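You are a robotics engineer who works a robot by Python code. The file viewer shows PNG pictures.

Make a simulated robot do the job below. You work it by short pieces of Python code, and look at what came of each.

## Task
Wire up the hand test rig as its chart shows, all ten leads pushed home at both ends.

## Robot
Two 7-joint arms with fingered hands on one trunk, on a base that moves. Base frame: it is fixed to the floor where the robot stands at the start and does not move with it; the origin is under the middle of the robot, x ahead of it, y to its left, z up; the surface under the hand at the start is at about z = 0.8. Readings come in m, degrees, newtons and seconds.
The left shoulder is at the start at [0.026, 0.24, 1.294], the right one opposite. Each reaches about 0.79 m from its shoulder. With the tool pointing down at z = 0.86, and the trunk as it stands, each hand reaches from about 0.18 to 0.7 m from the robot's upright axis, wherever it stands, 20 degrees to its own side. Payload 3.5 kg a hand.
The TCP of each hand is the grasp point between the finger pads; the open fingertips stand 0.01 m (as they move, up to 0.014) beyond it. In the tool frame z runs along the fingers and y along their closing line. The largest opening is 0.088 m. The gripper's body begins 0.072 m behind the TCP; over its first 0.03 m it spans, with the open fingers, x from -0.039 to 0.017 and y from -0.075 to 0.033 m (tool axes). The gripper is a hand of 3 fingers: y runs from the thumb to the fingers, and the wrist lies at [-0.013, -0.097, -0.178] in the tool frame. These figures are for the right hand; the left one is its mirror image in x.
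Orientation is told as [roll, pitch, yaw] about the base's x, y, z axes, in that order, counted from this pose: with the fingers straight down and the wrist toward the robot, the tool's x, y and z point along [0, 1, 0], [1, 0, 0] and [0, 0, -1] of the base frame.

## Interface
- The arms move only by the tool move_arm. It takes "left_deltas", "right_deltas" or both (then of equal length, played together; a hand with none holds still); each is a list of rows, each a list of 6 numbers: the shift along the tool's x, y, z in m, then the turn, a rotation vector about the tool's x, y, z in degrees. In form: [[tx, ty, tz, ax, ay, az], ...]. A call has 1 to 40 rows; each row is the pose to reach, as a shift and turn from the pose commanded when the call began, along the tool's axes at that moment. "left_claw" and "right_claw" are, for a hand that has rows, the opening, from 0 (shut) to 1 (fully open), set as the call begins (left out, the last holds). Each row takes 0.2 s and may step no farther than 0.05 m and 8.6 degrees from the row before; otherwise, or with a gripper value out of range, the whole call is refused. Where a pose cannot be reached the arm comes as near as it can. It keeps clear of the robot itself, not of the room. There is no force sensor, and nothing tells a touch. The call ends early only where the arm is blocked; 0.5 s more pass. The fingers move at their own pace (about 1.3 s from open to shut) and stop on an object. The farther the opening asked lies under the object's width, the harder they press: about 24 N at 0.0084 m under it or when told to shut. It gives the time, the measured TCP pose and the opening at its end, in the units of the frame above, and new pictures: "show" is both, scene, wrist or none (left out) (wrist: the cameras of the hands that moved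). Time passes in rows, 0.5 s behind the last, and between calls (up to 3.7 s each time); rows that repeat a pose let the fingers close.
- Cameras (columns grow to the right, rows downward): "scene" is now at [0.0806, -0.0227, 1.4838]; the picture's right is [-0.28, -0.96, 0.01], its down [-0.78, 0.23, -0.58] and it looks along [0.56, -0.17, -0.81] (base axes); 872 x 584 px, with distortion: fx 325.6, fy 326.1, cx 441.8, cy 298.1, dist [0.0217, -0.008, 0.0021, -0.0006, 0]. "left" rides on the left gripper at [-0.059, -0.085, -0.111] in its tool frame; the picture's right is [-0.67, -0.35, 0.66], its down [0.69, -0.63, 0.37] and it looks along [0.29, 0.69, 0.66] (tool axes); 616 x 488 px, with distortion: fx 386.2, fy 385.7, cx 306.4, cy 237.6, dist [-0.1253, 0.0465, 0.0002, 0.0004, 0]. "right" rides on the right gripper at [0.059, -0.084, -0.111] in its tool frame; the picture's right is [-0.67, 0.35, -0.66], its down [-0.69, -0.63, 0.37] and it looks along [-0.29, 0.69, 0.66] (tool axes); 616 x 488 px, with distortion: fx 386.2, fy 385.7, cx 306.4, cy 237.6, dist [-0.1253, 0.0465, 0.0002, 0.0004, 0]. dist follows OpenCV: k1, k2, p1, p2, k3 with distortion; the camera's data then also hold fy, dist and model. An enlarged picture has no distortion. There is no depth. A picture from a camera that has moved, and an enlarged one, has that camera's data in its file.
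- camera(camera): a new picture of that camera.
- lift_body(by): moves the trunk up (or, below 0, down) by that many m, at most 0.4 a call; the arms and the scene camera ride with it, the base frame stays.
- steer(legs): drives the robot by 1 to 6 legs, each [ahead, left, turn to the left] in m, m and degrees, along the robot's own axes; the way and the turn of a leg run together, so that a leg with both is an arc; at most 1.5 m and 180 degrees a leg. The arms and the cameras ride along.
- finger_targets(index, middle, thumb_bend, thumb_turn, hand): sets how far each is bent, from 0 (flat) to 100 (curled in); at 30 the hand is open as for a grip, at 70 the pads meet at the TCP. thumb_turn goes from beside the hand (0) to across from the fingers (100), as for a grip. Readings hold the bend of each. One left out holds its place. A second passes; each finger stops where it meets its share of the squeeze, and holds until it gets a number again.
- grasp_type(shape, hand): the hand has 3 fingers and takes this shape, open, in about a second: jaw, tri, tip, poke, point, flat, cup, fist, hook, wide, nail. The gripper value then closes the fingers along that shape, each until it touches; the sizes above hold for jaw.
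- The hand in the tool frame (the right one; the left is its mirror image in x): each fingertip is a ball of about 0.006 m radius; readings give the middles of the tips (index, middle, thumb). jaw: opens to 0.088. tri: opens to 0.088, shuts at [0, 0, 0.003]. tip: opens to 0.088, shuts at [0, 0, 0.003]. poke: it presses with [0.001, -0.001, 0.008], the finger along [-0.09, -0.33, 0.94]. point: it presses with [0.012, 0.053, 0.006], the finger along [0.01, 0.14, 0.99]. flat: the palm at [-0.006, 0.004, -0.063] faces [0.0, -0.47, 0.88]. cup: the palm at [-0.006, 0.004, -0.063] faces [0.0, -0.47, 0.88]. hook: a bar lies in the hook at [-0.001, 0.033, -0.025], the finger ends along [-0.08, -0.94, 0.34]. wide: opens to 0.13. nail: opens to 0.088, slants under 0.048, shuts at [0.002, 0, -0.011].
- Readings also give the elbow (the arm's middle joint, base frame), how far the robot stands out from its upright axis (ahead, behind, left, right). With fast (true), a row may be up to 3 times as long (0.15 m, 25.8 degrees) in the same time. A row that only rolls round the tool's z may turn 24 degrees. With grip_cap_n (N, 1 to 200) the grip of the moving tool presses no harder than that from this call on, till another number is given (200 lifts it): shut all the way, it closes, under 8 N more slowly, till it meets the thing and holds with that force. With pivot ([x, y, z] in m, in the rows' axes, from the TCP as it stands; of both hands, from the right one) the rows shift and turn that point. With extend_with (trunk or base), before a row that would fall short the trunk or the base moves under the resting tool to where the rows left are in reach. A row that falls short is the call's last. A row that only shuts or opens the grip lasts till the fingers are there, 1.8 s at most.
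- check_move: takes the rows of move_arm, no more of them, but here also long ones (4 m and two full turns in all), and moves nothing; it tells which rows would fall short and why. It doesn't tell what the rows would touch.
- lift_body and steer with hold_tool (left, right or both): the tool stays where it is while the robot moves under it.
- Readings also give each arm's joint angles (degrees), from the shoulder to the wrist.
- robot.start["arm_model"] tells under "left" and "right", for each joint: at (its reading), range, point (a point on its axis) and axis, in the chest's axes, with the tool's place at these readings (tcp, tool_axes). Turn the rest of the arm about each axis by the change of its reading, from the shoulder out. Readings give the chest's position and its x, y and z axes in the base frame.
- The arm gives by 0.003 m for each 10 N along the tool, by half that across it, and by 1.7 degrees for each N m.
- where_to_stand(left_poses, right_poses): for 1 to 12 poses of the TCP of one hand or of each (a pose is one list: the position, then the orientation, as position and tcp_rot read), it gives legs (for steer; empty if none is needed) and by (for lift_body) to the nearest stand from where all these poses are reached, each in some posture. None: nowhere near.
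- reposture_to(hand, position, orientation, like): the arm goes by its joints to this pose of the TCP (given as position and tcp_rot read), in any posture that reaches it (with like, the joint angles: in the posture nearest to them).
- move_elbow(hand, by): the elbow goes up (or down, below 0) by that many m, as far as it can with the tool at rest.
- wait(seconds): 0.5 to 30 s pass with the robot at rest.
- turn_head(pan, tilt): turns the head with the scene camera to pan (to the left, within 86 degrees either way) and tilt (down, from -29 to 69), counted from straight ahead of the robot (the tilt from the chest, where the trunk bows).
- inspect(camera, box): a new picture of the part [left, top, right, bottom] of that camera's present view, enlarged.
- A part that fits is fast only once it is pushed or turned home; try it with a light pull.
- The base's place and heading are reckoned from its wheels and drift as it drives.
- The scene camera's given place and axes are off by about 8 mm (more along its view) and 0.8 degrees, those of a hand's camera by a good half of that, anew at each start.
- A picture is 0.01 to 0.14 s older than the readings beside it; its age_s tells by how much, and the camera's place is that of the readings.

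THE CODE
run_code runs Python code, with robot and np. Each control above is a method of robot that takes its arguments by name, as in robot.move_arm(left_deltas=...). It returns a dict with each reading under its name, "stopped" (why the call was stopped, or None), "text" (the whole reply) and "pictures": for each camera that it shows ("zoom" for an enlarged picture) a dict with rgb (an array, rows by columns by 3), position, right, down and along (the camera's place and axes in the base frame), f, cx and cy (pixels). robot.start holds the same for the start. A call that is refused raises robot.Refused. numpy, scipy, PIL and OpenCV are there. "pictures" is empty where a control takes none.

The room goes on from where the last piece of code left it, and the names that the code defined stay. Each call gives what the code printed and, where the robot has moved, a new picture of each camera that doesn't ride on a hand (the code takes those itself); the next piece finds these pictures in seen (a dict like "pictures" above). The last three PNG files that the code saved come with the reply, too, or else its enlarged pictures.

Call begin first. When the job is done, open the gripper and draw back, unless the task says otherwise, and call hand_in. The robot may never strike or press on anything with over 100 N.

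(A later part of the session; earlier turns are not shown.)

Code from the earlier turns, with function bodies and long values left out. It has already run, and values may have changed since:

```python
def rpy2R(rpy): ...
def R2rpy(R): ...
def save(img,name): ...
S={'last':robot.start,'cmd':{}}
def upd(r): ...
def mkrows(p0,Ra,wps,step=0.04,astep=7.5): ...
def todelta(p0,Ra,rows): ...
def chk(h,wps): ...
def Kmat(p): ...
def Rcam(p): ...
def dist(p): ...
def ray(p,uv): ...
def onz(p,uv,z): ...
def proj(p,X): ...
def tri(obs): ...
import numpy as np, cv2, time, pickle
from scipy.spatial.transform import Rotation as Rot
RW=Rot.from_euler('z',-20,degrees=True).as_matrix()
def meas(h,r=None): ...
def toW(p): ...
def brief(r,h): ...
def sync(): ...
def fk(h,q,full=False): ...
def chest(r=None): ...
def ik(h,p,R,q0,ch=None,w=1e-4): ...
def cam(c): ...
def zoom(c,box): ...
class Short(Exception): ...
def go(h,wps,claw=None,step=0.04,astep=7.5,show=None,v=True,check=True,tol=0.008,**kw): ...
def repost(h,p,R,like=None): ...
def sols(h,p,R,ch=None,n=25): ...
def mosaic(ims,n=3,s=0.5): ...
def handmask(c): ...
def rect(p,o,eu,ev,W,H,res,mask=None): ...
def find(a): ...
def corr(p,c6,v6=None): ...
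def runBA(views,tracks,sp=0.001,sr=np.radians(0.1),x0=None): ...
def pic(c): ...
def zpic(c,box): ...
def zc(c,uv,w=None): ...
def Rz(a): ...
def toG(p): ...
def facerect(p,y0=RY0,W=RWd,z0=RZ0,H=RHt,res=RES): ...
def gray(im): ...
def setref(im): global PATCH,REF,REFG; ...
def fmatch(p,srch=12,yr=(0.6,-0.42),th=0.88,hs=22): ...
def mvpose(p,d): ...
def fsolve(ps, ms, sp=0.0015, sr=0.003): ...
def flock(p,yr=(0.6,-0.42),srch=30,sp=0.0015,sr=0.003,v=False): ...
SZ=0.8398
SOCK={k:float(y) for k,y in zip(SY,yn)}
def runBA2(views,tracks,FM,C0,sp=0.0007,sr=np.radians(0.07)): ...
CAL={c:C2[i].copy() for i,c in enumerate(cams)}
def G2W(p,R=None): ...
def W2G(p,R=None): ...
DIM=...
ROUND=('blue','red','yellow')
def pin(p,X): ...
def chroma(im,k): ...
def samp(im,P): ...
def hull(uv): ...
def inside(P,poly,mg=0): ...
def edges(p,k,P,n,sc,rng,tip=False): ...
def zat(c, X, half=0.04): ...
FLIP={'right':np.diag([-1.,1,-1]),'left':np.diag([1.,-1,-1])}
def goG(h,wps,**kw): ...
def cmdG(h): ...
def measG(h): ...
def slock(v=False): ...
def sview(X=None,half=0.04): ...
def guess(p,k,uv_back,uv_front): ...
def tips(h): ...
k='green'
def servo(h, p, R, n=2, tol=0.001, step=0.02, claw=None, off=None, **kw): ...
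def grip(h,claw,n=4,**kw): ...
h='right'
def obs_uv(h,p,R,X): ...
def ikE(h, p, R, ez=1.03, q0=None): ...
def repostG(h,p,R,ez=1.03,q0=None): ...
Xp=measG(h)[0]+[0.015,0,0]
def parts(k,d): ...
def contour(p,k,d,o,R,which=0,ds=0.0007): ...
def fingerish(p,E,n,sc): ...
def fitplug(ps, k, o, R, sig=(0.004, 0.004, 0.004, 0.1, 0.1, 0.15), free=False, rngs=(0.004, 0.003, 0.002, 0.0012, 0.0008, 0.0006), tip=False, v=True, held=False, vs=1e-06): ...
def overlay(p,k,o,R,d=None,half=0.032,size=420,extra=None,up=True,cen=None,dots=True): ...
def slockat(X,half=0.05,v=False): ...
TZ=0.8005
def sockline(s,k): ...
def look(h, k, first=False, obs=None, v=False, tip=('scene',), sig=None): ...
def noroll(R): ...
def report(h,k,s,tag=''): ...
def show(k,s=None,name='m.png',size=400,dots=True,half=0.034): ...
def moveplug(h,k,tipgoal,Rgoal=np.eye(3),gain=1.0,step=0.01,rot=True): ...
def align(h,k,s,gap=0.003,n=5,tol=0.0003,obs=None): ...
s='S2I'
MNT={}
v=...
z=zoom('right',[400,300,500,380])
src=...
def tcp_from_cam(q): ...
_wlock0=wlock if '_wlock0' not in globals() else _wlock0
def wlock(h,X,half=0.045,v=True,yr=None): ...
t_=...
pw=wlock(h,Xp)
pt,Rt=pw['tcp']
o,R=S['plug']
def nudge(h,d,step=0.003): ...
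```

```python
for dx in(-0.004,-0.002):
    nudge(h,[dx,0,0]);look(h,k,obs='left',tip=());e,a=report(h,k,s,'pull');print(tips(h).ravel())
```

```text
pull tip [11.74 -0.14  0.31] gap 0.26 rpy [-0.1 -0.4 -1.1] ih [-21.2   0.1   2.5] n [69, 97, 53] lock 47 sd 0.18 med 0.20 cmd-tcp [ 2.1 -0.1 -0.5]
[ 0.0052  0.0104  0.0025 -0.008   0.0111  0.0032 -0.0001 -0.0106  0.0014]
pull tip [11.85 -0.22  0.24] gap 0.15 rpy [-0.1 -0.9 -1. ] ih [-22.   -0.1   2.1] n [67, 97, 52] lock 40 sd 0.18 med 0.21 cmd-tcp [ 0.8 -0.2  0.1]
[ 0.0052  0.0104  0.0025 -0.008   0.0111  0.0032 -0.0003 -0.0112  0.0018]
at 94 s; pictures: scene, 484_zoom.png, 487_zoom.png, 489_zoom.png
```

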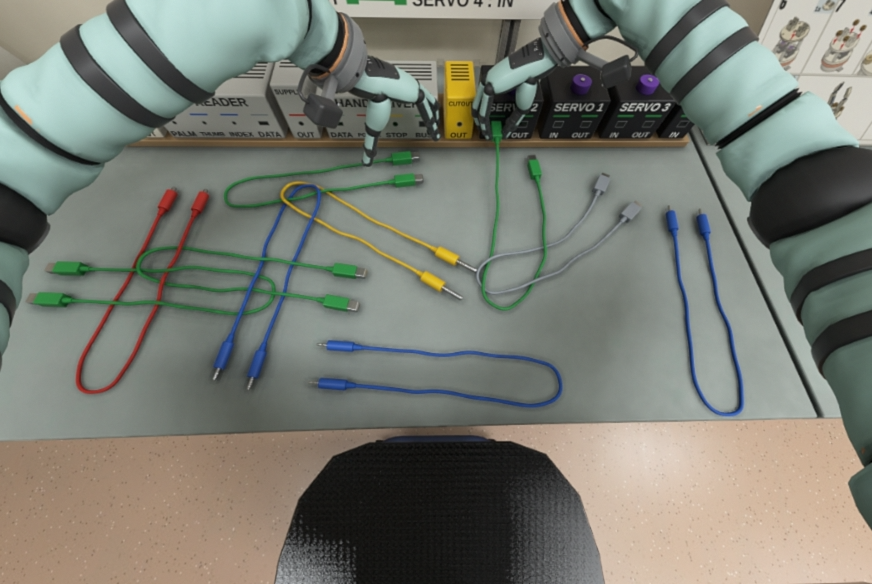

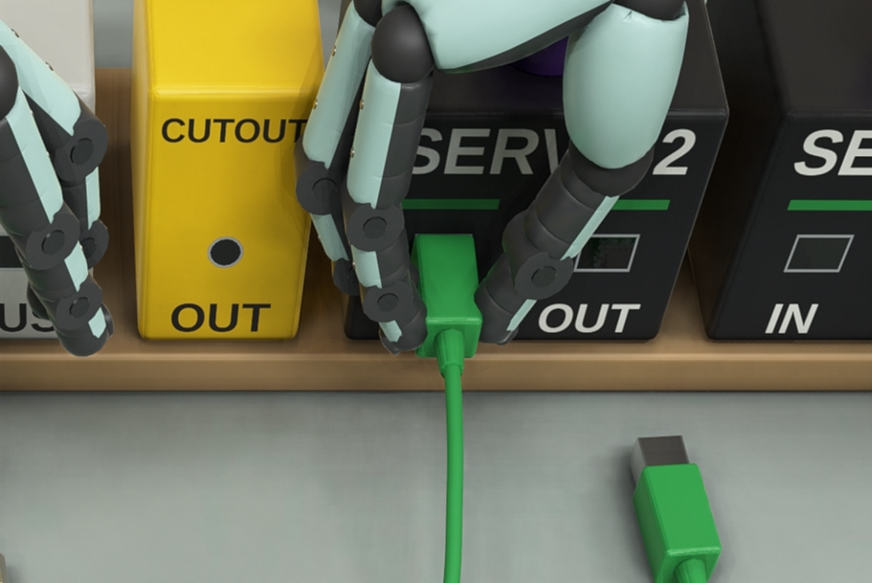

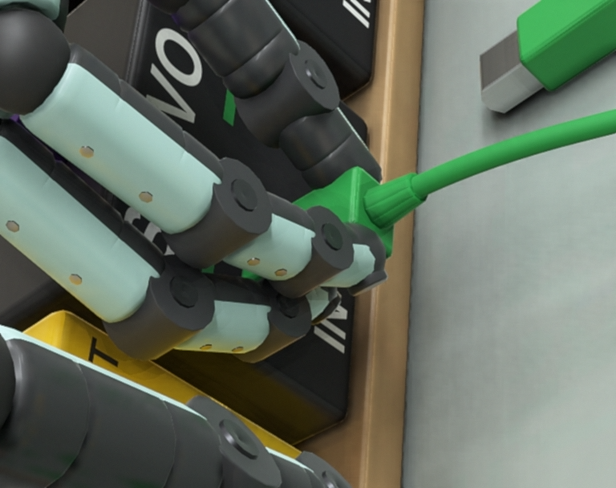

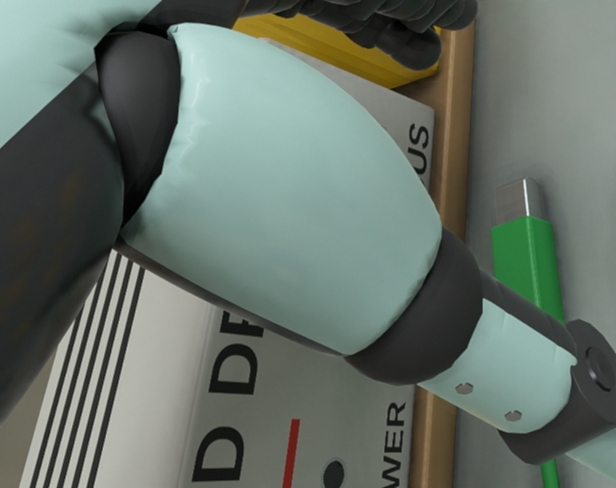

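```python
nudge(h,[-0.002,0,0]);look(h,k,obs='left',tip=());e,a=report(h,k,s,'pull')
nudge(h,[0.001,0,0])
src=r'''
def release(h,claw=0.33):
    grip(h,claw,n=3);pc,Rc=cmdG(h)
    goG(h,[(pc+[-0.006,0,0.022],Rc,0.011),(pc+[-0.05,0,0.07],Rc,0.025)],v=False)
def seated(s,k,h=None):
    X=np.array([-0.015,SOCK[s],SZ]);slock();ps=[slockat(X)]+([wlock(h,X,v=False)] if h else [])
    o,R,d=fitplug(ps,k,np.array([-0.0003,SOCK[s],SZ]),np.eye(3),sig=(.003,.0004,.0003,.02,.02,.02),rngs=(.003,.002,.0012,.0008,.0006),vs=0.0001,v=False)
    S['plug']=(o,R);S['ps']=ps
    print('seated',s,'gap %.2f'%(-o[0]*1000),'dy dz',np.round((o[1:]-[SOCK[s],SZ])*1000,2),'rpy',np.round(Rot.from_matrix(R).as_euler('xyz',degrees=True),1),S['fitq']['n']);return -o[0]
'''
open('/workdir/h14.py','w').write(src);exec(src)
release(h);seated(s,k,'left');show(k,s)
```

```text
pull tip [11.64 -0.23  0.33] gap 0.36 rpy [-0.2 -1.  -0.6] ih [-22.8   0.2   2. ] n [62, 97, 49] lock 53 sd 0.18 med 0.20 cmd-tcp [-0.2  0.1  0.1]
seated S2I gap 0.52 dy dz [-0.12  0.22] rpy [ 0.2 -1.6  0.3] [135, 138]
at 98 s; pictures: scene, m.png
```

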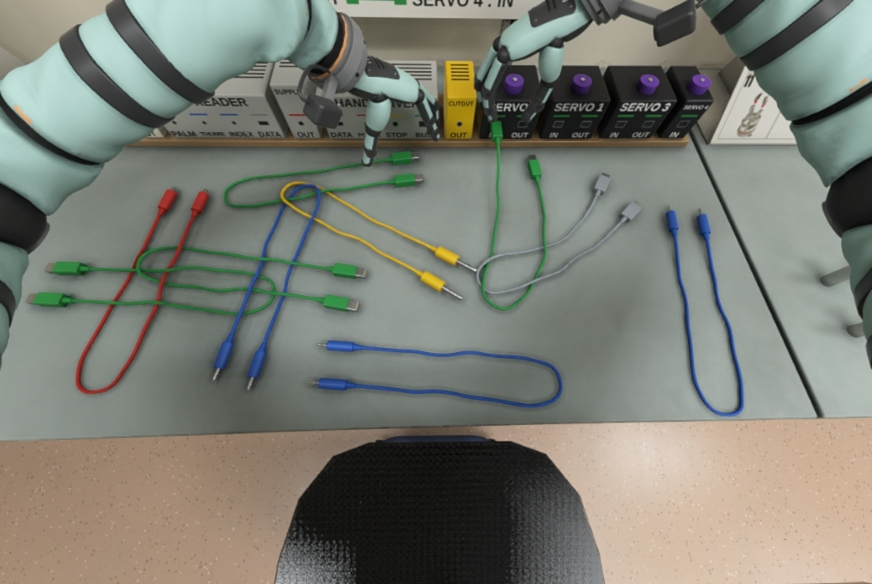

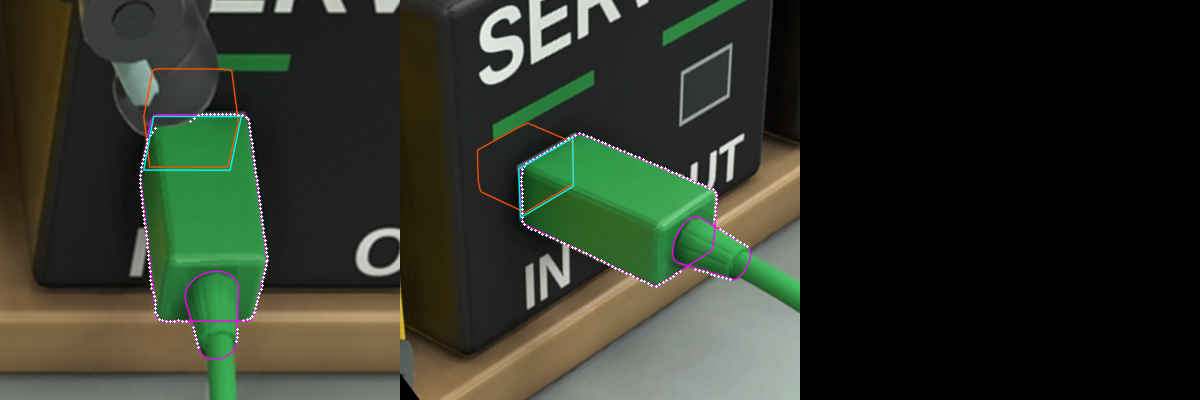

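```python
src=r'''
def parkL(y=0.42): goG('left',[(cmdG('left')[0]+[-0.03,0.01,0.05],cmdG('left')[1]),([-0.17,y,0.99],rpy2R([0,0,-50]))],v=False)
def parkR(y=-0.42): goG('right',[(cmdG('right')[0]+[-0.03,-0.01,0.03],cmdG('right')[1]),([-0.17,y,0.99],rpy2R([0,0,50]))],v=False)
def topview(y0=0.6,y1=-0.44,name='top.png',res=0.0009,x0=0.03,x1=-0.44):
    slock();W=int((y0-y1)/res);H=int((x0-x1)/res);f=sview();base=rect(f,[x0,y0,0.806],[0,-1,0],[-1,0,0],W,H,res)[0]
    for y in np.linspace(y0,y1,5)[[1,3]]:
        c=proj(f,[[x0,y+(y0-y1)/4,.806],[x1,y+(y0-y1)/4,.806],[x0,y-(y0-y1)/4,.806],[x1,y-(y0-y1)/4,.806]]);lo=np.clip(c.min(0)-3,0,[860,570]);hi=np.clip(c.max(0)+3,12,[872,584])
        z=mvpose(toG(zpic('scene',[*lo,*hi])),S['dS']);im,m,_,_=rect(z,[x0,y0,0.806],[0,-1,0],[-1,0,0],W,H,res);m=cv2.erode(m,np.ones((7,7),np.uint8));base[m>0]=im[m>0]
    for y in np.arange(-0.6,0.71,0.1):
        u=int((y0-y)/res);cv2.line(base,(u,H-8),(u,H),(255,255,0),1);cv2.putText(base,'%.1f'%y,(u+2,H-4),0,0.4,(255,255,0),1)
    for x in np.arange(-0.4,0.01,0.1):
        v=int((x0-x)/res);cv2.line(base,(0,v),(8,v),(255,255,0),1);cv2.putText(base,'%.1f'%x,(8,v+4),0,0.4,(255,255,0),1)
    S['top']=(x0,y0,res);save(base,name);return base
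def tp(u,v): x0,y0,res=S['top'];return np.array([x0-v*res,y0-u*res,0.806])
'''
open('/workdir/h15.py','w').write(src);exec(src)
parkL();parkR();print(brief(S['last'],'left'),S['last']['left_elbow'],brief(S['last'],'right'),S['last']['right_elbow'])
topview(0.15,-0.42,res=0.0006);
```

```text
t=105 left p=[0.5443 0.4161 0.9875] rpy=[  0.2   0.2 -49.2] w=0.0877 J=[50.9, 121.0, -34.8, 100.5, 165.1, -71.6, -30.7] stop=None [0.361, 0.4058, 1.1697] t=105 right p=[ 0.5658 -0.4259  0.9907] rpy=[ 0.   0.  50.8] w=0.0296 J=[41.7, 113.3, -20.4, 92.7, 161.9, -79.7, -26.1] stop=None [0.0351, -0.5626, 1.1467]
at 105 s; pictures: scene, top.png
```

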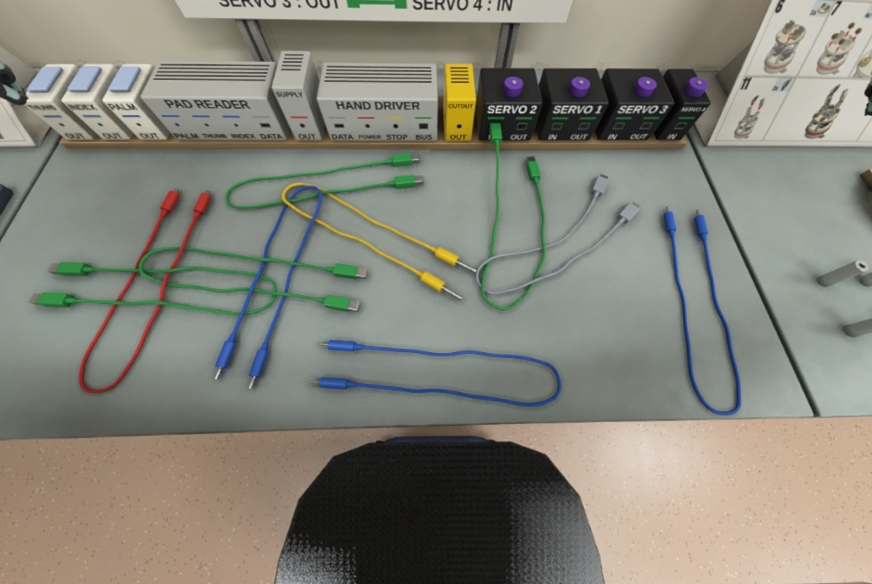

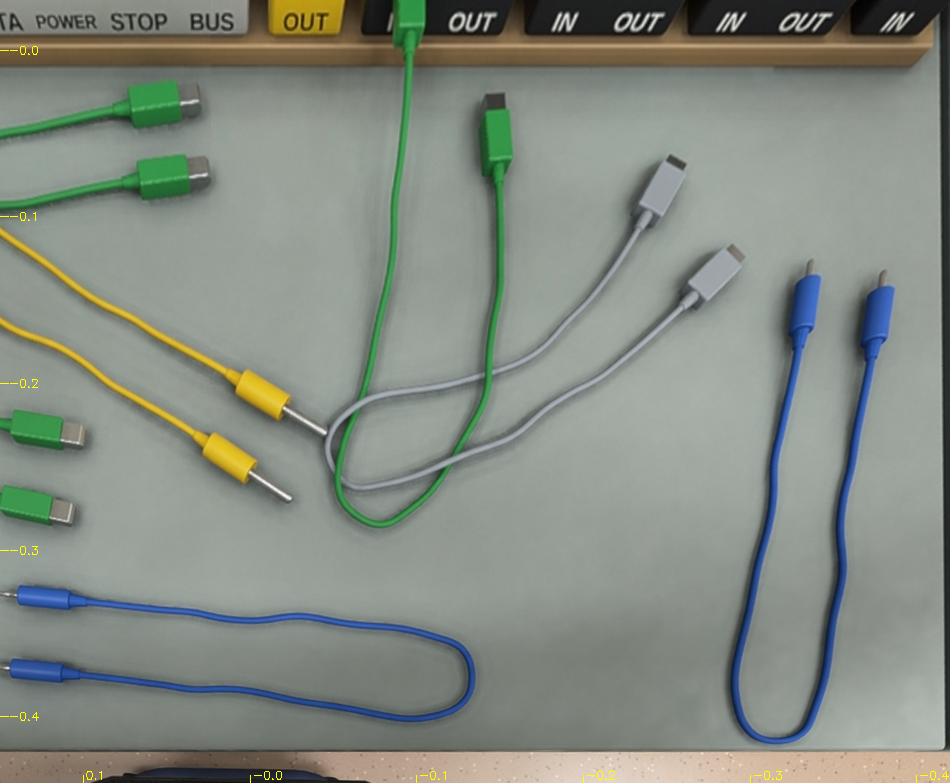

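```python
f=sview();ims=[]
for X_ in([-0.095,0.195,0.803],[-0.235,0.215,0.803],[-0.235,0.355,0.803],[-0.24,-0.09,0.803]):
    p=sview(X_,0.07);ims.append(rect(p,[X_[0]+0.07,X_[1]+0.08,0.803],[0,-1,0],[-1,0,0],560,490,0.16/560)[0])
save(mosaic([ims[0],ims[3],ims[2],ims[1]],2,1),'m.png')
```

```text
at 105 s; pictures: m.png
```

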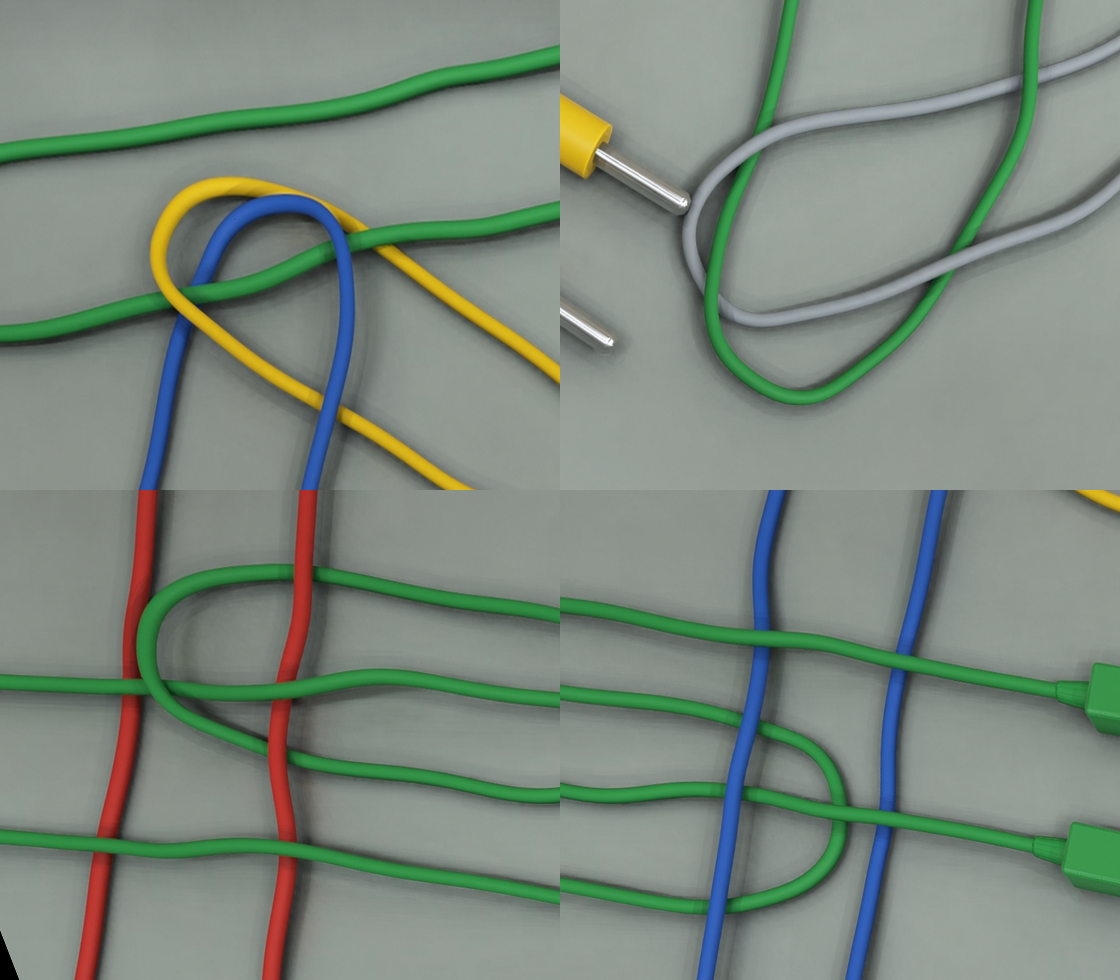

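```python
src=r'''
OPEN={'green':0.30,'gray':0.31,'blue':0.27,'red':0.28,'yellow':0.30}
TSIG=(.004,.004,3e-4,.01,.02,.15)
def findplug(k,back,front,v=True):
    # back, front: G points near the body's ends
    a,b=np.array(back,float),np.array(front,float);R=Rz(np.degrees(np.arctan2(b[1]-a[1],b[0]-a[0])));c=(a+b)/2
    o=np.r_[c[:2],TZ+DIM[k][2]/2]+R[:,0]*0.015;slock();p=sview(o-R[:,0]*0.012)
    o,R,d=fitplug([p],k,o,R,sig=(.005,.005,1e-4,.01,.02,.2),rngs=(.006,.004,.003,.002,.0012,.0008,.0006),v=v);S['plug']=(o,R);S['ps']=[p];return o,R
def elbow_ok(h,zmin=0.93):
    e=S['last'][h+'_elbow'][2]
    if e<zmin:
        r=upd(robot.move_elbow(hand=h,by=0.99-e));print('elbow',h,e,'->',r[h+'_elbow'][2])
def wfit(h,k,o,R,v=False):
    # plug on the table as the hand's camera sees it; returns plug pose and TCP pose in one frame
    p=zat(h,o-R[:,0]*0.018,0.04);pt,Rt=tcp_from_cam(p)
    o1,R1,d=fitplug([p],k,o,R,sig=(.004,.004,5e-4,.01,.01,.03),held=True,v=v);S['ps']=[p];S['plug']=(o1,R1);return o1,R1,pt,Rt
def flat(R): return Rz(np.degrees(np.arctan2(R[1,0],R[0,0])))
def pick(h,k,o,R,s=0.022,rev=False,zt=None,via=0.08,lift=0.03,claw=None):
    R=flat(R);Rt=(R@Rz(180) if rev else R)@FLIP[h];g=o-R[:,0]*s;zt=zt or max(TZ+0.0085,o[2]+0.0015);g[2]=zt
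    goG(h,[(g+[0,0,via],Rt),(g+[0,0,0.022],Rt,0.02)],claw=claw or OPEN[k],v=False);elbow_ok(h)
    for dz in(0.006,0.0):
        o1,R1,pt,Rtm=wfit(h,k,o,R);n=S['fitq']['n'][0]
        if n<25: print('poor wrist fit',n);o1=o
        g1=o1-R[:,0]*s;g1[2]=zt+dz+(o1[2]-o[2]);d=g1-pt;pc,Rc=cmdG(h)
        print('pick n',n,'wrist-scene',np.round((o1-o)*1000,1),'move',np.round(d*1000,1))
        if np.linalg.norm(d[:2])>0.008: raise Short('pick offset')
        goG(h,[(pc+np.r_[d[:2],0],Rc,0.01),(pc+d,Rc,0.006)],v=False)
    zz=measG(h)[0][2];r=grip(h,0);w=r[h+'_gripper_width']
    S['ih']=(Rt.T@(R[:,0]*s+[0,0,-0.0022]),Rt.T@R)
    if lift: pc,Rc=cmdG(h);r=goG(h,[(pc+[0,0,lift],Rc,0.008)],v=False)
    print('grip z %.4f'%zz,'w',w,r[h+'_gripper_width'],np.round(tips(h)*1000,1).tolist())
def tosock(h,k,s,gap=0.012,via=None,step=0.025):
    oi,Ri=S['ih'];Rt=Ri.T;p=np.array([-gap-DIM[k][3],SOCK[s],SZ])-Rt@oi
    goG(h,(via or [])+[(p+[-0.012,0,0.004],Rt,step),(p,Rt,0.01)],v=False);elbow_ok(h)
'''
open('/workdir/h16.py','w').write(src);exec(src)
f=sview();print([onz(f,(440,437),z) for z in(0.1,0.2,0.3)],W2G(RW.T@np.r_[S['last']['robot x, y, heading'][:2],0]))
k='green';h='right';s='S1O'
o,R=findplug(k,tp(499,163),tp(495,110))
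repostG(h,[-0.10,-0.2,0.94],rpy2R([0,0,85]),1.03)
pick(h,k,o,R)
tosock(h,k,s)
look(h,k,first=True,v=True);report(h,k,s);show(k,s)
```

```text
[array([-0.4293, -0.0058,  0.1   ]), array([-0.4297, -0.0039,  0.2   ]), array([-0.4302, -0.0021,  0.3   ])] [-0.6515  0.0061 -0.0008]
fit green n [143] o [-0.0414 -0.1461  0.8062] rpy [0.2 0.8 3.9] sd [0.13 0.08 0.11] med 0.10  
t=106 right p=[ 0.6297 -0.1991  0.9412] rpy=[ 0.1  0.  86. ] w=0.0296 J=[80.7, 68.5, -40.3, 92.2, 143.5, -98.2, -13.0] stop=None elb [ 0.41 -0.45  1.03] err mm [-0.7  1.5  0.4]
pick n 86 wrist-scene [ 1.8 -0.7 -0.3] move [  1.9  -1.2 -14. ]
pick n 99 wrist-scene [ 2.  -0.7 -0.4] move [-0.4  1.7 -7.1]
grip z 0.8099 w 0.0082 0.0081 [[6.8, 10.6, 2.8], [-10.1, 9.9, 3.8], [0.1, -11.9, 1.6]]
wlock right 40 [-2.5 -0.2 -0.4 -1.6  0.1 -1.5] res 0.04 tcp shift [-2.4 -0.4 -0.6]
slockat 85 [ 0.16 -0.04 -0.17  0.04 -0.38  0.16] 0.02
fit green n [60, 84] o [-0.0265 -0.2253  0.8372] rpy [-2.1  2.6 -0.8] sd [0.21 0.18 0.22] med 0.21  voff [-0.1 -0.  -0.  -0.1]
 tip [-14.47  -2.02  -3.1 ] gap 26.45 rpy [-2.1  2.6 -0.8] ih [-21.4  -1.    4.1] n [60, 84] lock 40 sd 0.22 med 0.21 cmd-tcp [1.9 0.7 0.7]
at 116 s; pictures: scene, m.png
```

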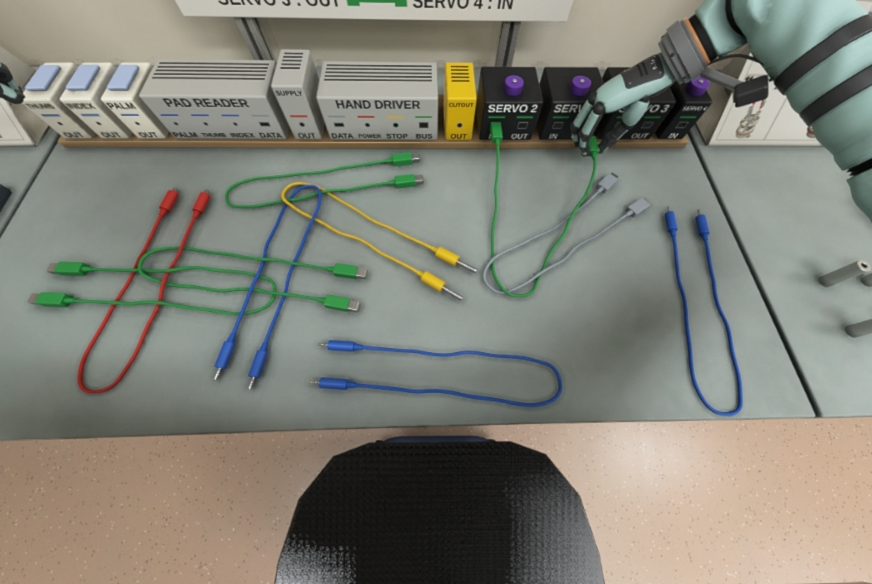

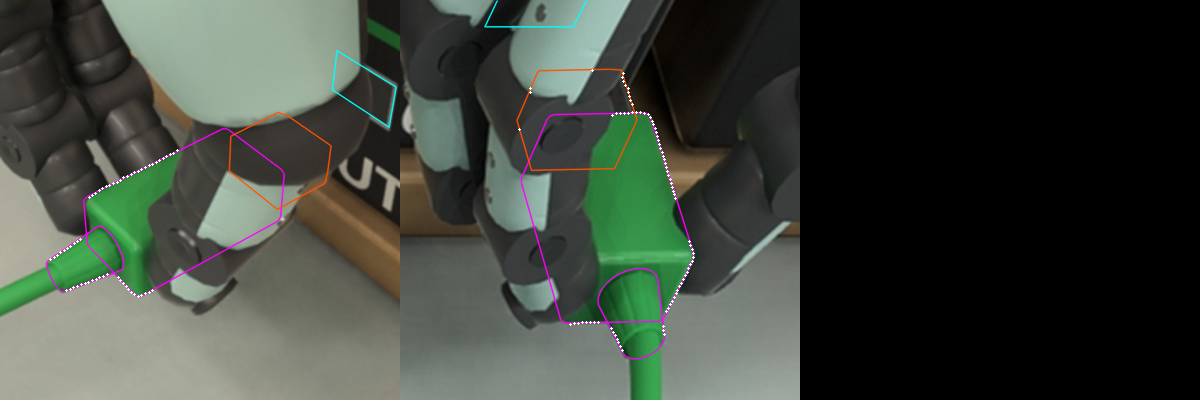

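```python
S['TG'][0]+=0.002
src=r'''
def push(h,k,s,obs=None,maxover=0.010,pull=True):
    Lt=DIM[k][3];x0=S['plug'][0][0];c0=cmdG(h)[0][0];tipx=lambda:S['plug'][0][0]+Lt
    over=lambda:(cmdG(h)[0][0]-c0)-(S['plug'][0][0]-x0)
    moveplug(h,k,[0.0035,SOCK[s],SZ],rot=False,step=0.003);look(h,k,obs=obs,tip=());e,a=report(h,k,s,'in')
    if tipx()<0.0018:
        nudge(h,[0.002,0,0]);look(h,k,obs=obs,tip=());e,a=report(h,k,s,'in')
        if tipx()<0.0018: print('MISS');return False
    for i in range(12):
        gap=-S['plug'][0][0]
        if gap<0.0007: break
        if over()>maxover: print('TOO HARD',over());return False
        o,R=S['plug'];lat=np.zeros(3)
        if k=='yellow' and gap>0.006: lat[1:]=np.clip(np.array([SOCK[s],SZ])-(o-R[:,0]*0.02)[1:],-0.001,0.001)*0.6
        nudge(h,lat+[min(0.007,max(0.0025,gap-0.002)) if over()<0.004 else 0.0025,0,0]);look(h,k,obs=obs,tip=());e,a=report(h,k,s,'in over %.1f'%(over()*1000))
    g0=-S['plug'][0][0]
    for i in range(3):
        if over()>maxover-0.001: break
        nudge(h,[0.002,0,0]);look(h,k,obs=obs,tip=());report(h,k,s,'home? over %.1f'%(over()*1000));g1=-S['plug'][0][0]
        if over()>0.005 and g0-g1<0.00025: break
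        g0=g1
    if -S['plug'][0][0]>0.0009: print('NOT HOME');return False
    if pull:
        nudge(h,[-(over()+0.001),0,0]);look(h,k,obs=obs,tip=());report(h,k,s,'pull')
        if -S['plug'][0][0]>0.0010: print('CAME OUT');return False
        nudge(h,[0.001,0,0])
    return True
def insert(h,k,s,obs=None):
    align(h,k,s,gap=0.007,n=1,obs=obs)
    ok=align(h,k,s,n=5,obs=obs,tol=0.00035)
    if not ok: print('NOT ALIGNED');return False
    return push(h,k,s,obs)
'''
open('/workdir/h17.py','w').write(src);exec(src)
look(h,k)
ok=insert(h,k,s);print(ok)
if ok: release(h);seated(s,k)
show(k,s)
```

```text
al tip [-6.73  0.75  0.33] gap 18.73 rpy [-0.3  0.4 -0.2] ih [-21.4  -1.    4.2] n [59, 80] lock 32 sd 0.21 med 0.23 cmd-tcp [-0.4 -0.1  0.1]
al tip [-4.2  -0.18  1.39] gap 16.20 rpy [ 0.6 -0.3 -1.9] ih [-20.9  -0.7   3.1] n [32, 42] lock 32 sd 0.30 med 0.47 cmd-tcp [ 0.2 -0.  -0. ]
al tip [-2.2  -2.51  1.51] gap 14.15 rpy [ 4.  -2.5 -4.6] ih [-20.4  -2.9   2.6] n [34, 64] lock 30 sd 0.40 med 0.48 cmd-tcp [-1.1 -0.6 -0.5]
al tip [-2.99 -2.65 -1.09] gap 14.97 rpy [-3.2  0.7 -3.3] ih [-20.8  -5.    3.2] n [68, 96] lock 29 sd 0.21 med 0.25 cmd-tcp [-0.5 -0.6 -0.2]
al tip [-2.68  0.34 -0.32] gap 14.66 rpy [-0.7 -0.7  2.8] ih [-21.5  -4.    2.8] n [64, 32] lock 42 sd 0.26 med 0.27 cmd-tcp [-0.2  0.6  0.8]
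al tip [-3.11  1.6   0.12] gap 15.09 rpy [0.3 1.  2.5] ih [-21.8  -3.1   3.1] n [63, 44] lock 29 sd 0.23 med 0.28 cmd-tcp [0.1 0.6 0.1]
NOT ALIGNED
False
at 120 s; pictures: scene, m.png
```

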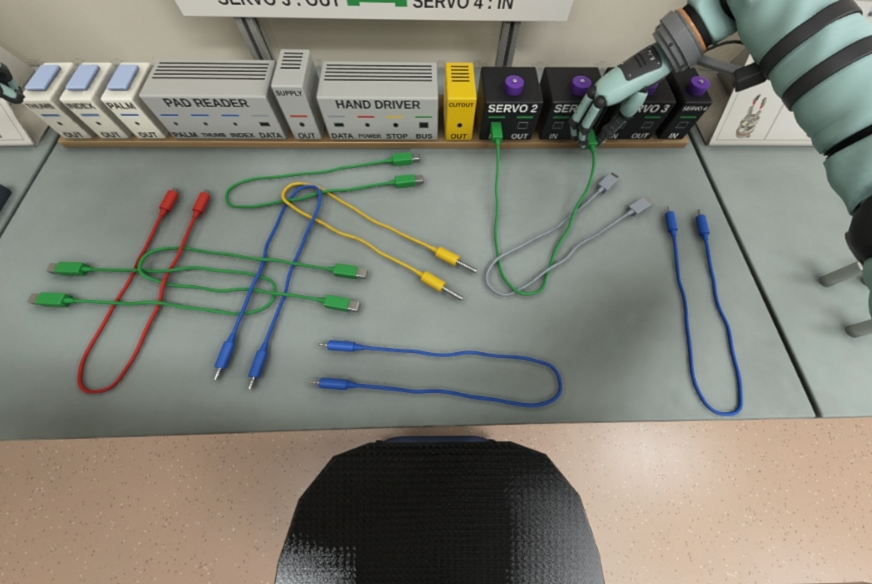

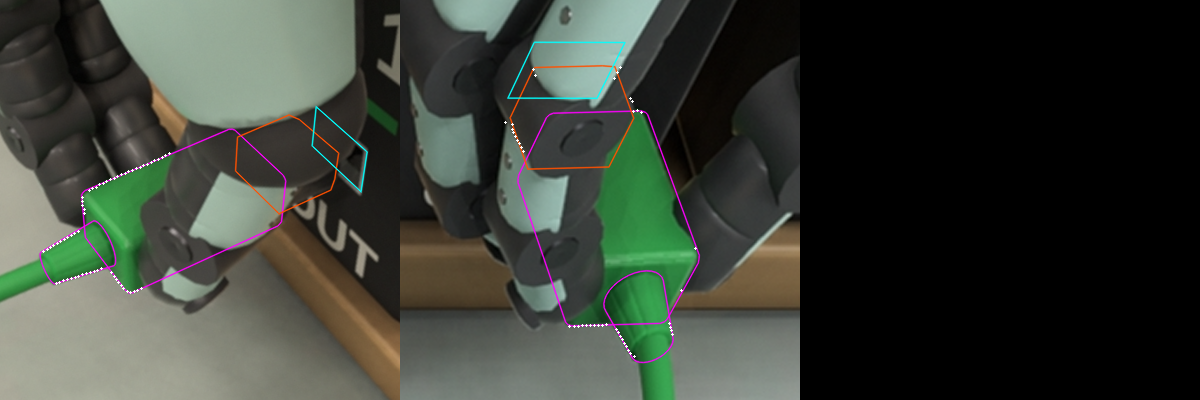

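```python
print(np.round(tips(h)*1000,1),S['last']['right_bend'],R2rpy(cmdG(h)[1]))
for i in range(2):
    look(h,k,first=True,tip=());report(h,k,s);print(Rot.from_matrix(FLIP[h]@S['ih'][1]).as_euler('xyz',degrees=True))
    r=upd(robot.wait(seconds=2));print(np.round(tips(h)*1000,1).ravel())
show(k,s)
```

```text
[[  5.4  11.2   2.6]
 [ -7.5   8.4   2.1]
 [  0.8 -11.1   2.2]] [67.0, 67.0, 65.0, 100.0] [ 0.1601 -1.4109 97.6627]
 tip [-3.01  2.11 -0.24] gap 14.99 rpy [-0.6  1.4  3.1] ih [-22.   -2.7   3.4] n [63, 67] lock 29 sd 0.22 med 0.19 cmd-tcp [0.1 0.7 0.1]
[-1.7669  1.1122 -4.6877]
[  5.4  11.2   2.6  -8.7   9.4   3.3   0.8 -11.1   2.2]
 tip [-2.58  2.8  -0.85] gap 14.55 rpy [-0.8  1.4  3.3] ih [-22.1  -2.5   3.6] n [63, 65] lock 33 sd 0.22 med 0.20 cmd-tcp [-0.3  0.2  0.6]
[-1.9927  1.1436 -4.3718]
[  5.4  11.2   2.6  -8.7   9.4   3.3   0.8 -11.1   2.2]
at 124 s; pictures: scene, m.png
```

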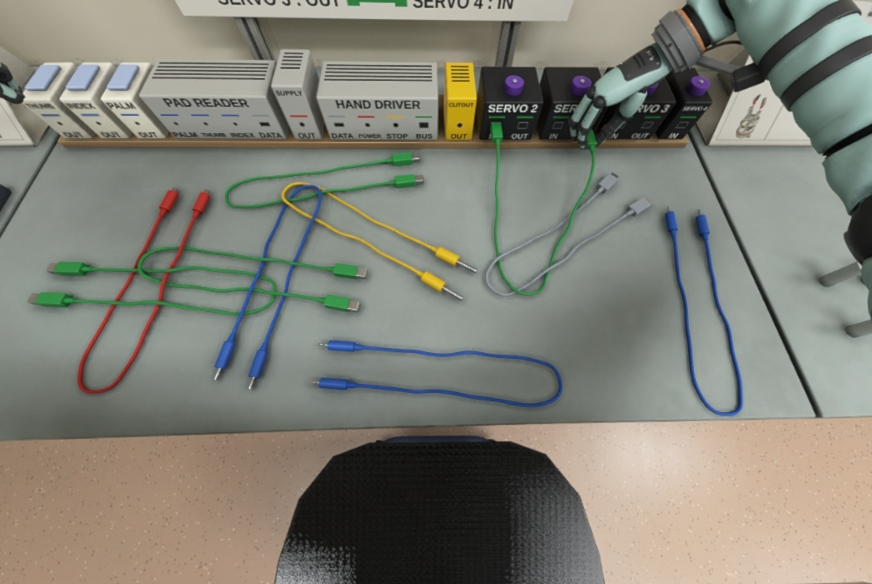

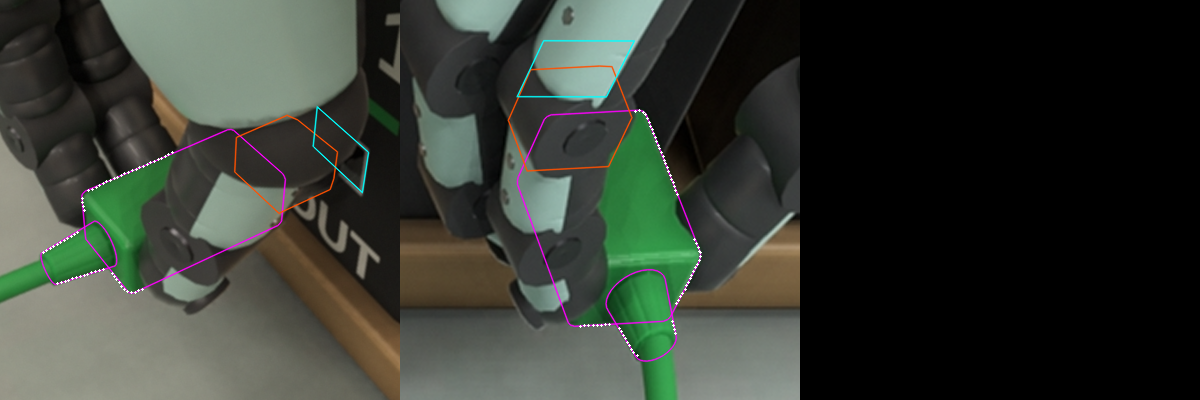

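```python
t_=open('/workdir/h13.py').read().replace("((((E-P)*n).sum(1)/sc>-0.00025)&(rg<0.0013))","(((E-P)*n).sum(1)/sc>-max(0.00025,rg/3.5))")
open('/workdir/h13.py','w').write(t_);exec(t_)
def ihr(): return np.round(Rot.from_matrix(FLIP[h]@S['ih'][1]).as_euler('xyz',degrees=True),1)
nudge(h,[-0.004,0,0])
for i in range(7):
    look(h,k,first=True,tip=());report(h,k,s,str(i));print('   ',ihr(),np.round(tips(h)*1000,1).ravel(),S['last']['right_bend'])
    if i<3: upd(robot.wait(seconds=1))
    else: nudge(h,[0,-0.001*(-1)**i,0])
show(k,s)
```

```text
0 tip [-6.33  3.33 -0.18] gap 18.30 rpy [-1.   1.4  3.9] ih [-22.5  -2.2   3.6] n [67, 65] lock 43 sd 0.22 med 0.19 cmd-tcp [-0.2  0.1 -0.1]
    [-2.1  1.2 -3.8] [  5.4  11.2   2.6  -8.7   9.4   3.3   0.8 -11.1   2.2] [67.0, 67.0, 65.0, 100.0]
1 tip [-6.22  3.4  -0.19] gap 18.19 rpy [-1.1  1.4  4. ] ih [-22.5  -2.1   3.7] n [67, 64] lock 43 sd 0.23 med 0.18 cmd-tcp [-0.3  0.2 -0.1]
    [-2.3  1.2 -3.7] [  5.4  11.2   2.6  -8.7   9.4   3.3   0.8 -11.1   2.2] [67.0, 67.0, 65.0, 100.0]
2 tip [-6.23  3.37 -0.2 ] gap 18.19 rpy [-1.   1.4  4. ] ih [-22.5  -2.2   3.7] n [67, 65] lock 43 sd 0.22 med 0.16 cmd-tcp [-0.3  0.2 -0.1]
    [-2.2  1.2 -3.7] [  5.4  11.2   2.6  -8.7   9.4   3.3   0.8 -11.1   2.2] [67.0, 67.0, 65.0, 100.0]
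3 tip [-6.21  3.37 -0.2 ] gap 18.18 rpy [-1.1  1.4  4. ] ih [-22.5  -2.2   3.7] n [67, 64] lock 43 sd 0.23 med 0.18 cmd-tcp [-0.4  0.2 -0.1]
    [-2.2  1.2 -3.7] [  5.4  11.2   2.6  -8.7   9.4   3.3   0.8 -11.1   2.2] [67.0, 67.0, 65.0, 100.0]
4 tip [-6.85  3.95  0.28] gap 18.82 rpy [-1.   1.4  4.1] ih [-22.5  -2.1   3.7] n [67, 65] lock 46 sd 0.22 med 0.15 cmd-tcp [ 0.3  0.6 -0.6]
    [-2.2  1.2 -3.6] [  5.4  11.2   2.6  -8.7   9.4   3.3   0.8 -11.1   2.2] [67.0, 67.0, 65.0, 100.0]
5 tip [-6.61  3.42 -0.23] gap 18.58 rpy [-1.   1.4  4.1] ih [-22.5  -2.1   3.6] n [67, 65] lock 44 sd 0.22 med 0.17 cmd-tcp [ 0.1  0.1 -0. ]
    [-2.2  1.2 -3.5] [  5.4  11.2   2.6  -8.7   9.4   3.3   0.8 -11.1   2.2] [67.0, 67.0, 65.0, 100.0]
6 tip [-6.41  3.93  0.11] gap 18.38 rpy [-1.   1.4  4.1] ih [-22.5  -2.1   3.7] n [67, 65] lock 45 sd 0.22 med 0.17 cmd-tcp [-0.1  0.7 -0.5]
    [-2.2  1.2 -3.6] [  5.4  11.2   2.6  -8.7   9.4   3.3   0.8 -11.1   2.2] [67.0, 67.0, 65.0, 100.0]
at 129 s; pictures: scene, m.png
```

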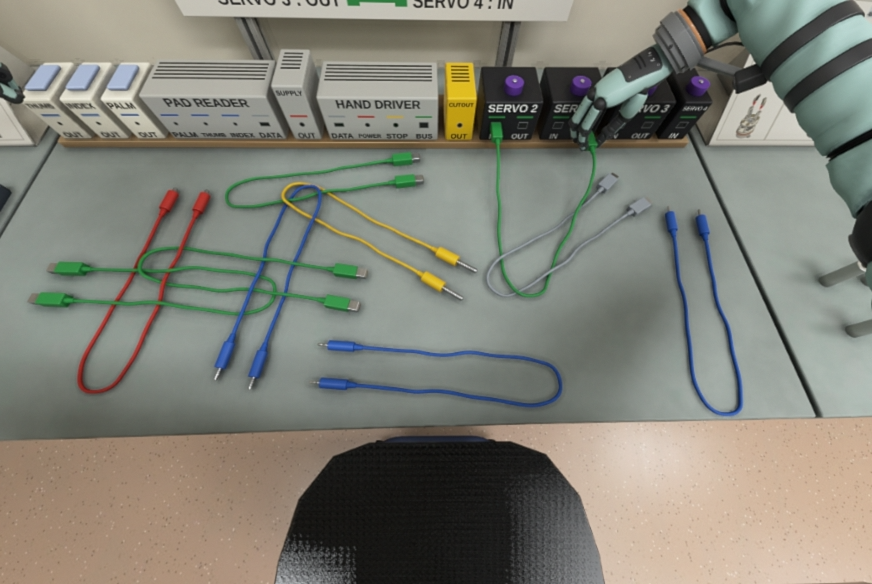

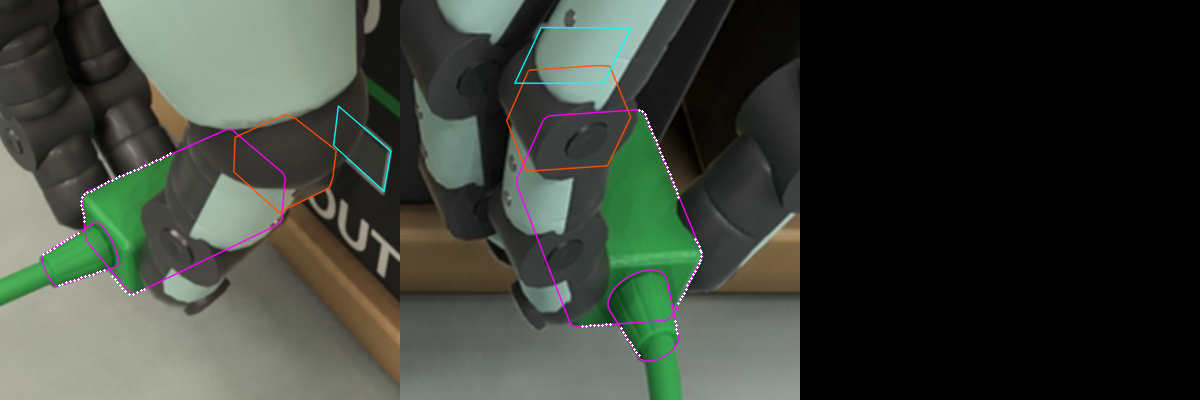

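```python
src=r'''
def look(h,k,first=False,obs=None,v=False,tip=None,sig=None):
    pm,Rm=measG(h);oi,Ri=S['ih'];X=pm+Rm@oi+Rm@Ri@[-0.012,0,0]
    slock();pw=wlock(h,X,v=v);ps=[pw,slockat(X,0.05,v)]
    if obs: ps.append(wlock(obs,X,v=v))
    pt,Rt=pw['tcp'];o,R=pt+Rt@oi,Rt@Ri
    if k in ROUND: R=noroll(R)
    if tip is None:
        c=R.T@(ps[1]['position']-o);az=np.degrees(np.arctan2(c[1],-c[0]))*(1 if h=='right' else -1)
        tip=('scene',) if -12<az<12 and o[0]+DIM[k][3]<-0.001 else ()
    o,R,d=fitplug(ps,k,o,R,sig=sig or((.004,.002,.003,.1,.15,.1) if first else(.002,.0015,.001,.04,.04,.06)),rngs=(.004,.003,.002,.0012,.0008,.0006) if first else(.003,.002,.0012,.0008,.0006),held=True,tip=tip,vs=0.0002,v=v)
    if k in ROUND: R=noroll(R)
    S['ih']=(Rt.T@(o-pt),Rt.T@R);S['plug']=(o,R);S['ps']=ps;S['tcpG']=(pt,Rt)
    return o,R
def report(h,k,s,tag=''):
    o,R=S['plug'];t=o+R[:,0]*DIM[k][3];e=t-[0,SOCK[s],SZ];a=Rot.from_matrix(R).as_euler('xyz',degrees=True);q=S['fitq']
    f=lambda v,n=1:' '.join('%.*f'%(n,x) for x in v)
    print(tag,'| tip',f(e*1000),'| gap %.2f'%(-o[0]*1000),'| rpy',f(a),'| ih',f(S['ih'][0]*1000),'| n',*q['n'],'lk',S['ps'][0]['nlock'],'med %.2f'%q['med'])
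    return e,a
'''
open('/workdir/h18.py','w').write(src);exec(src)
ok=insert(h,k,s);print(ok)
if ok: release(h);seated(s,k)
show(k,s)
```

```text
al | tip -6.8 0.3 0.3 | gap 18.76 | rpy 0.6 0.1 0.4 | ih -22.5 -2.0 3.7 | n 67 69 lk 39 med 0.21
al | tip -3.7 1.0 -0.7 | gap 15.66 | rpy -0.5 -0.5 3.2 | ih -22.1 -1.0 3.6 | n 66 60 lk 40 med 0.22
al | tip -2.9 0.7 0.7 | gap 14.88 | rpy -0.3 0.0 0.7 | ih -22.1 -0.9 3.7 | n 64 66 lk 34 med 0.21
al | tip -3.1 -1.4 -0.5 | gap 15.14 | rpy -0.1 0.1 -0.5 | ih -22.1 -1.0 3.5 | n 64 68 lk 28 med 0.22
al | tip -3.8 3.9 -0.8 | gap 15.74 | rpy -0.4 1.3 6.6 | ih -21.4 1.4 4.2 | n 63 54 lk 32 med 0.19
al | tip -1.3 1.9 3.9 | gap 13.16 | rpy -2.6 -7.3 0.6 | ih -23.8 3.5 2.1 | n 49 62 lk 36 med 0.19
NOT ALIGNED
False
at 133 s; pictures: scene, m.png
```

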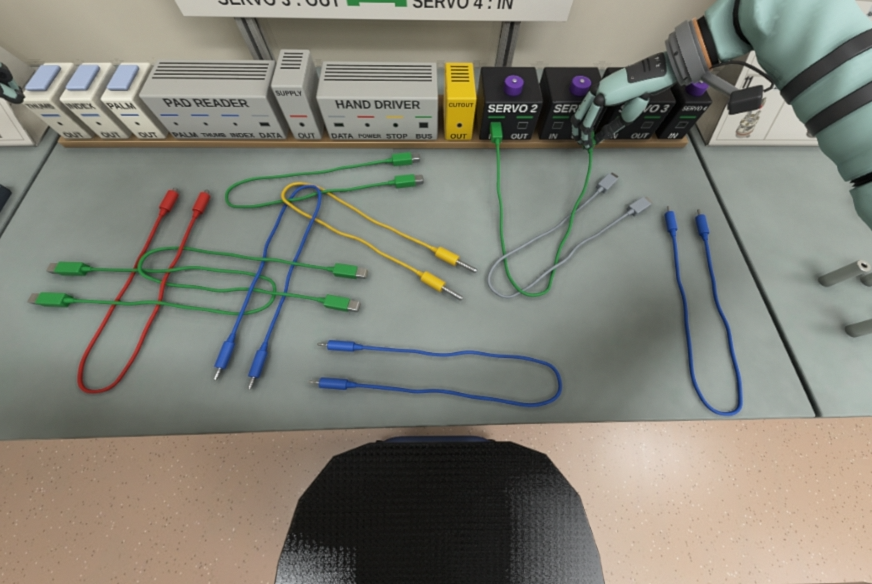

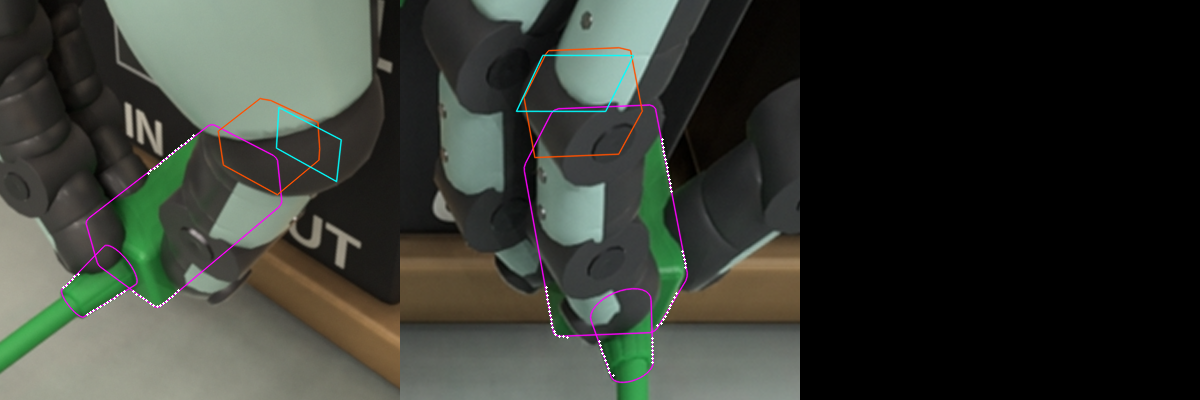

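```python
print(np.round(tips(h)*1000,1))
t_=open('/workdir/h16.py').read()
t_=t_.replace("def pick(h,k,o,R,s=0.022,rev=False,zt=None,via=0.08,lift=0.03,claw=None):","def pick(h,k,o,R,s=0.019,rev=False,zt=None,via=0.08,lift=0.03,claw=None,tilt=5):").replace("Rt=(R@Rz(180) if rev else R)@FLIP[h];g=o-R[:,0]*s;zt=zt or max(TZ+0.0085,o[2]+0.0015)","Rt=(R@Rz(180) if rev else R)@Ry(-tilt)@FLIP[h];g=o-R[:,0]*s;zt=zt or max(TZ+0.0088,o[2]+0.0015)")
t_+='''
def Ry(a): return Rot.from_euler('y',a,degrees=True).as_matrix()
def Rx(a): return Rot.from_euler('x',a,degrees=True).as_matrix()
def place(h,k,xy,yaw,via=None,up=0.05,claw=0.33,dz=0.001):
    oi,Ri=S['ih'];Rt=Rz(yaw)@Ri.T;p=np.r_[xy,TZ+DIM[k][2]/2+dz]-Rt@oi;p[2]=max(p[2],TZ+0.0095)
    goG(h,(via or [])+[(p+[0,0,0.015],Rt,0.02),(p,Rt,0.006)],v=False);grip(h,claw,n=3)
    goG(h,[(p+[0,0,0.02],Rt,0.01),(p+[0,0,up],Rt,0.02)],v=False)
'''
open('/workdir/h16.py','w').write(t_);exec(t_)
print(Ry(-5)@FLIP['right'][:,2])
pc,Rc=cmdG(h)
place(h,k,[-0.05,-0.175],0,via=[(pc+[-0.02,0,0],Rc,0.01)],up=0.10,dz=0.002)
o,R=findplug(k,[-0.08,-0.175,0],[-0.05,-0.175,0]);show(k)
```

```text
[[  8.8  10.    3. ]
 [ -9.7   8.7   3.2]
 [  2.6 -11.2   1.6]]
[ 0.0872  0.     -0.9962]
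fit green n [22] o [-0.0378 -0.1679  0.8062] rpy [-0.   0.5 10.1] sd [0.72 0.99 0.26] med 0.69
at 138 s; pictures: scene, m.png
```

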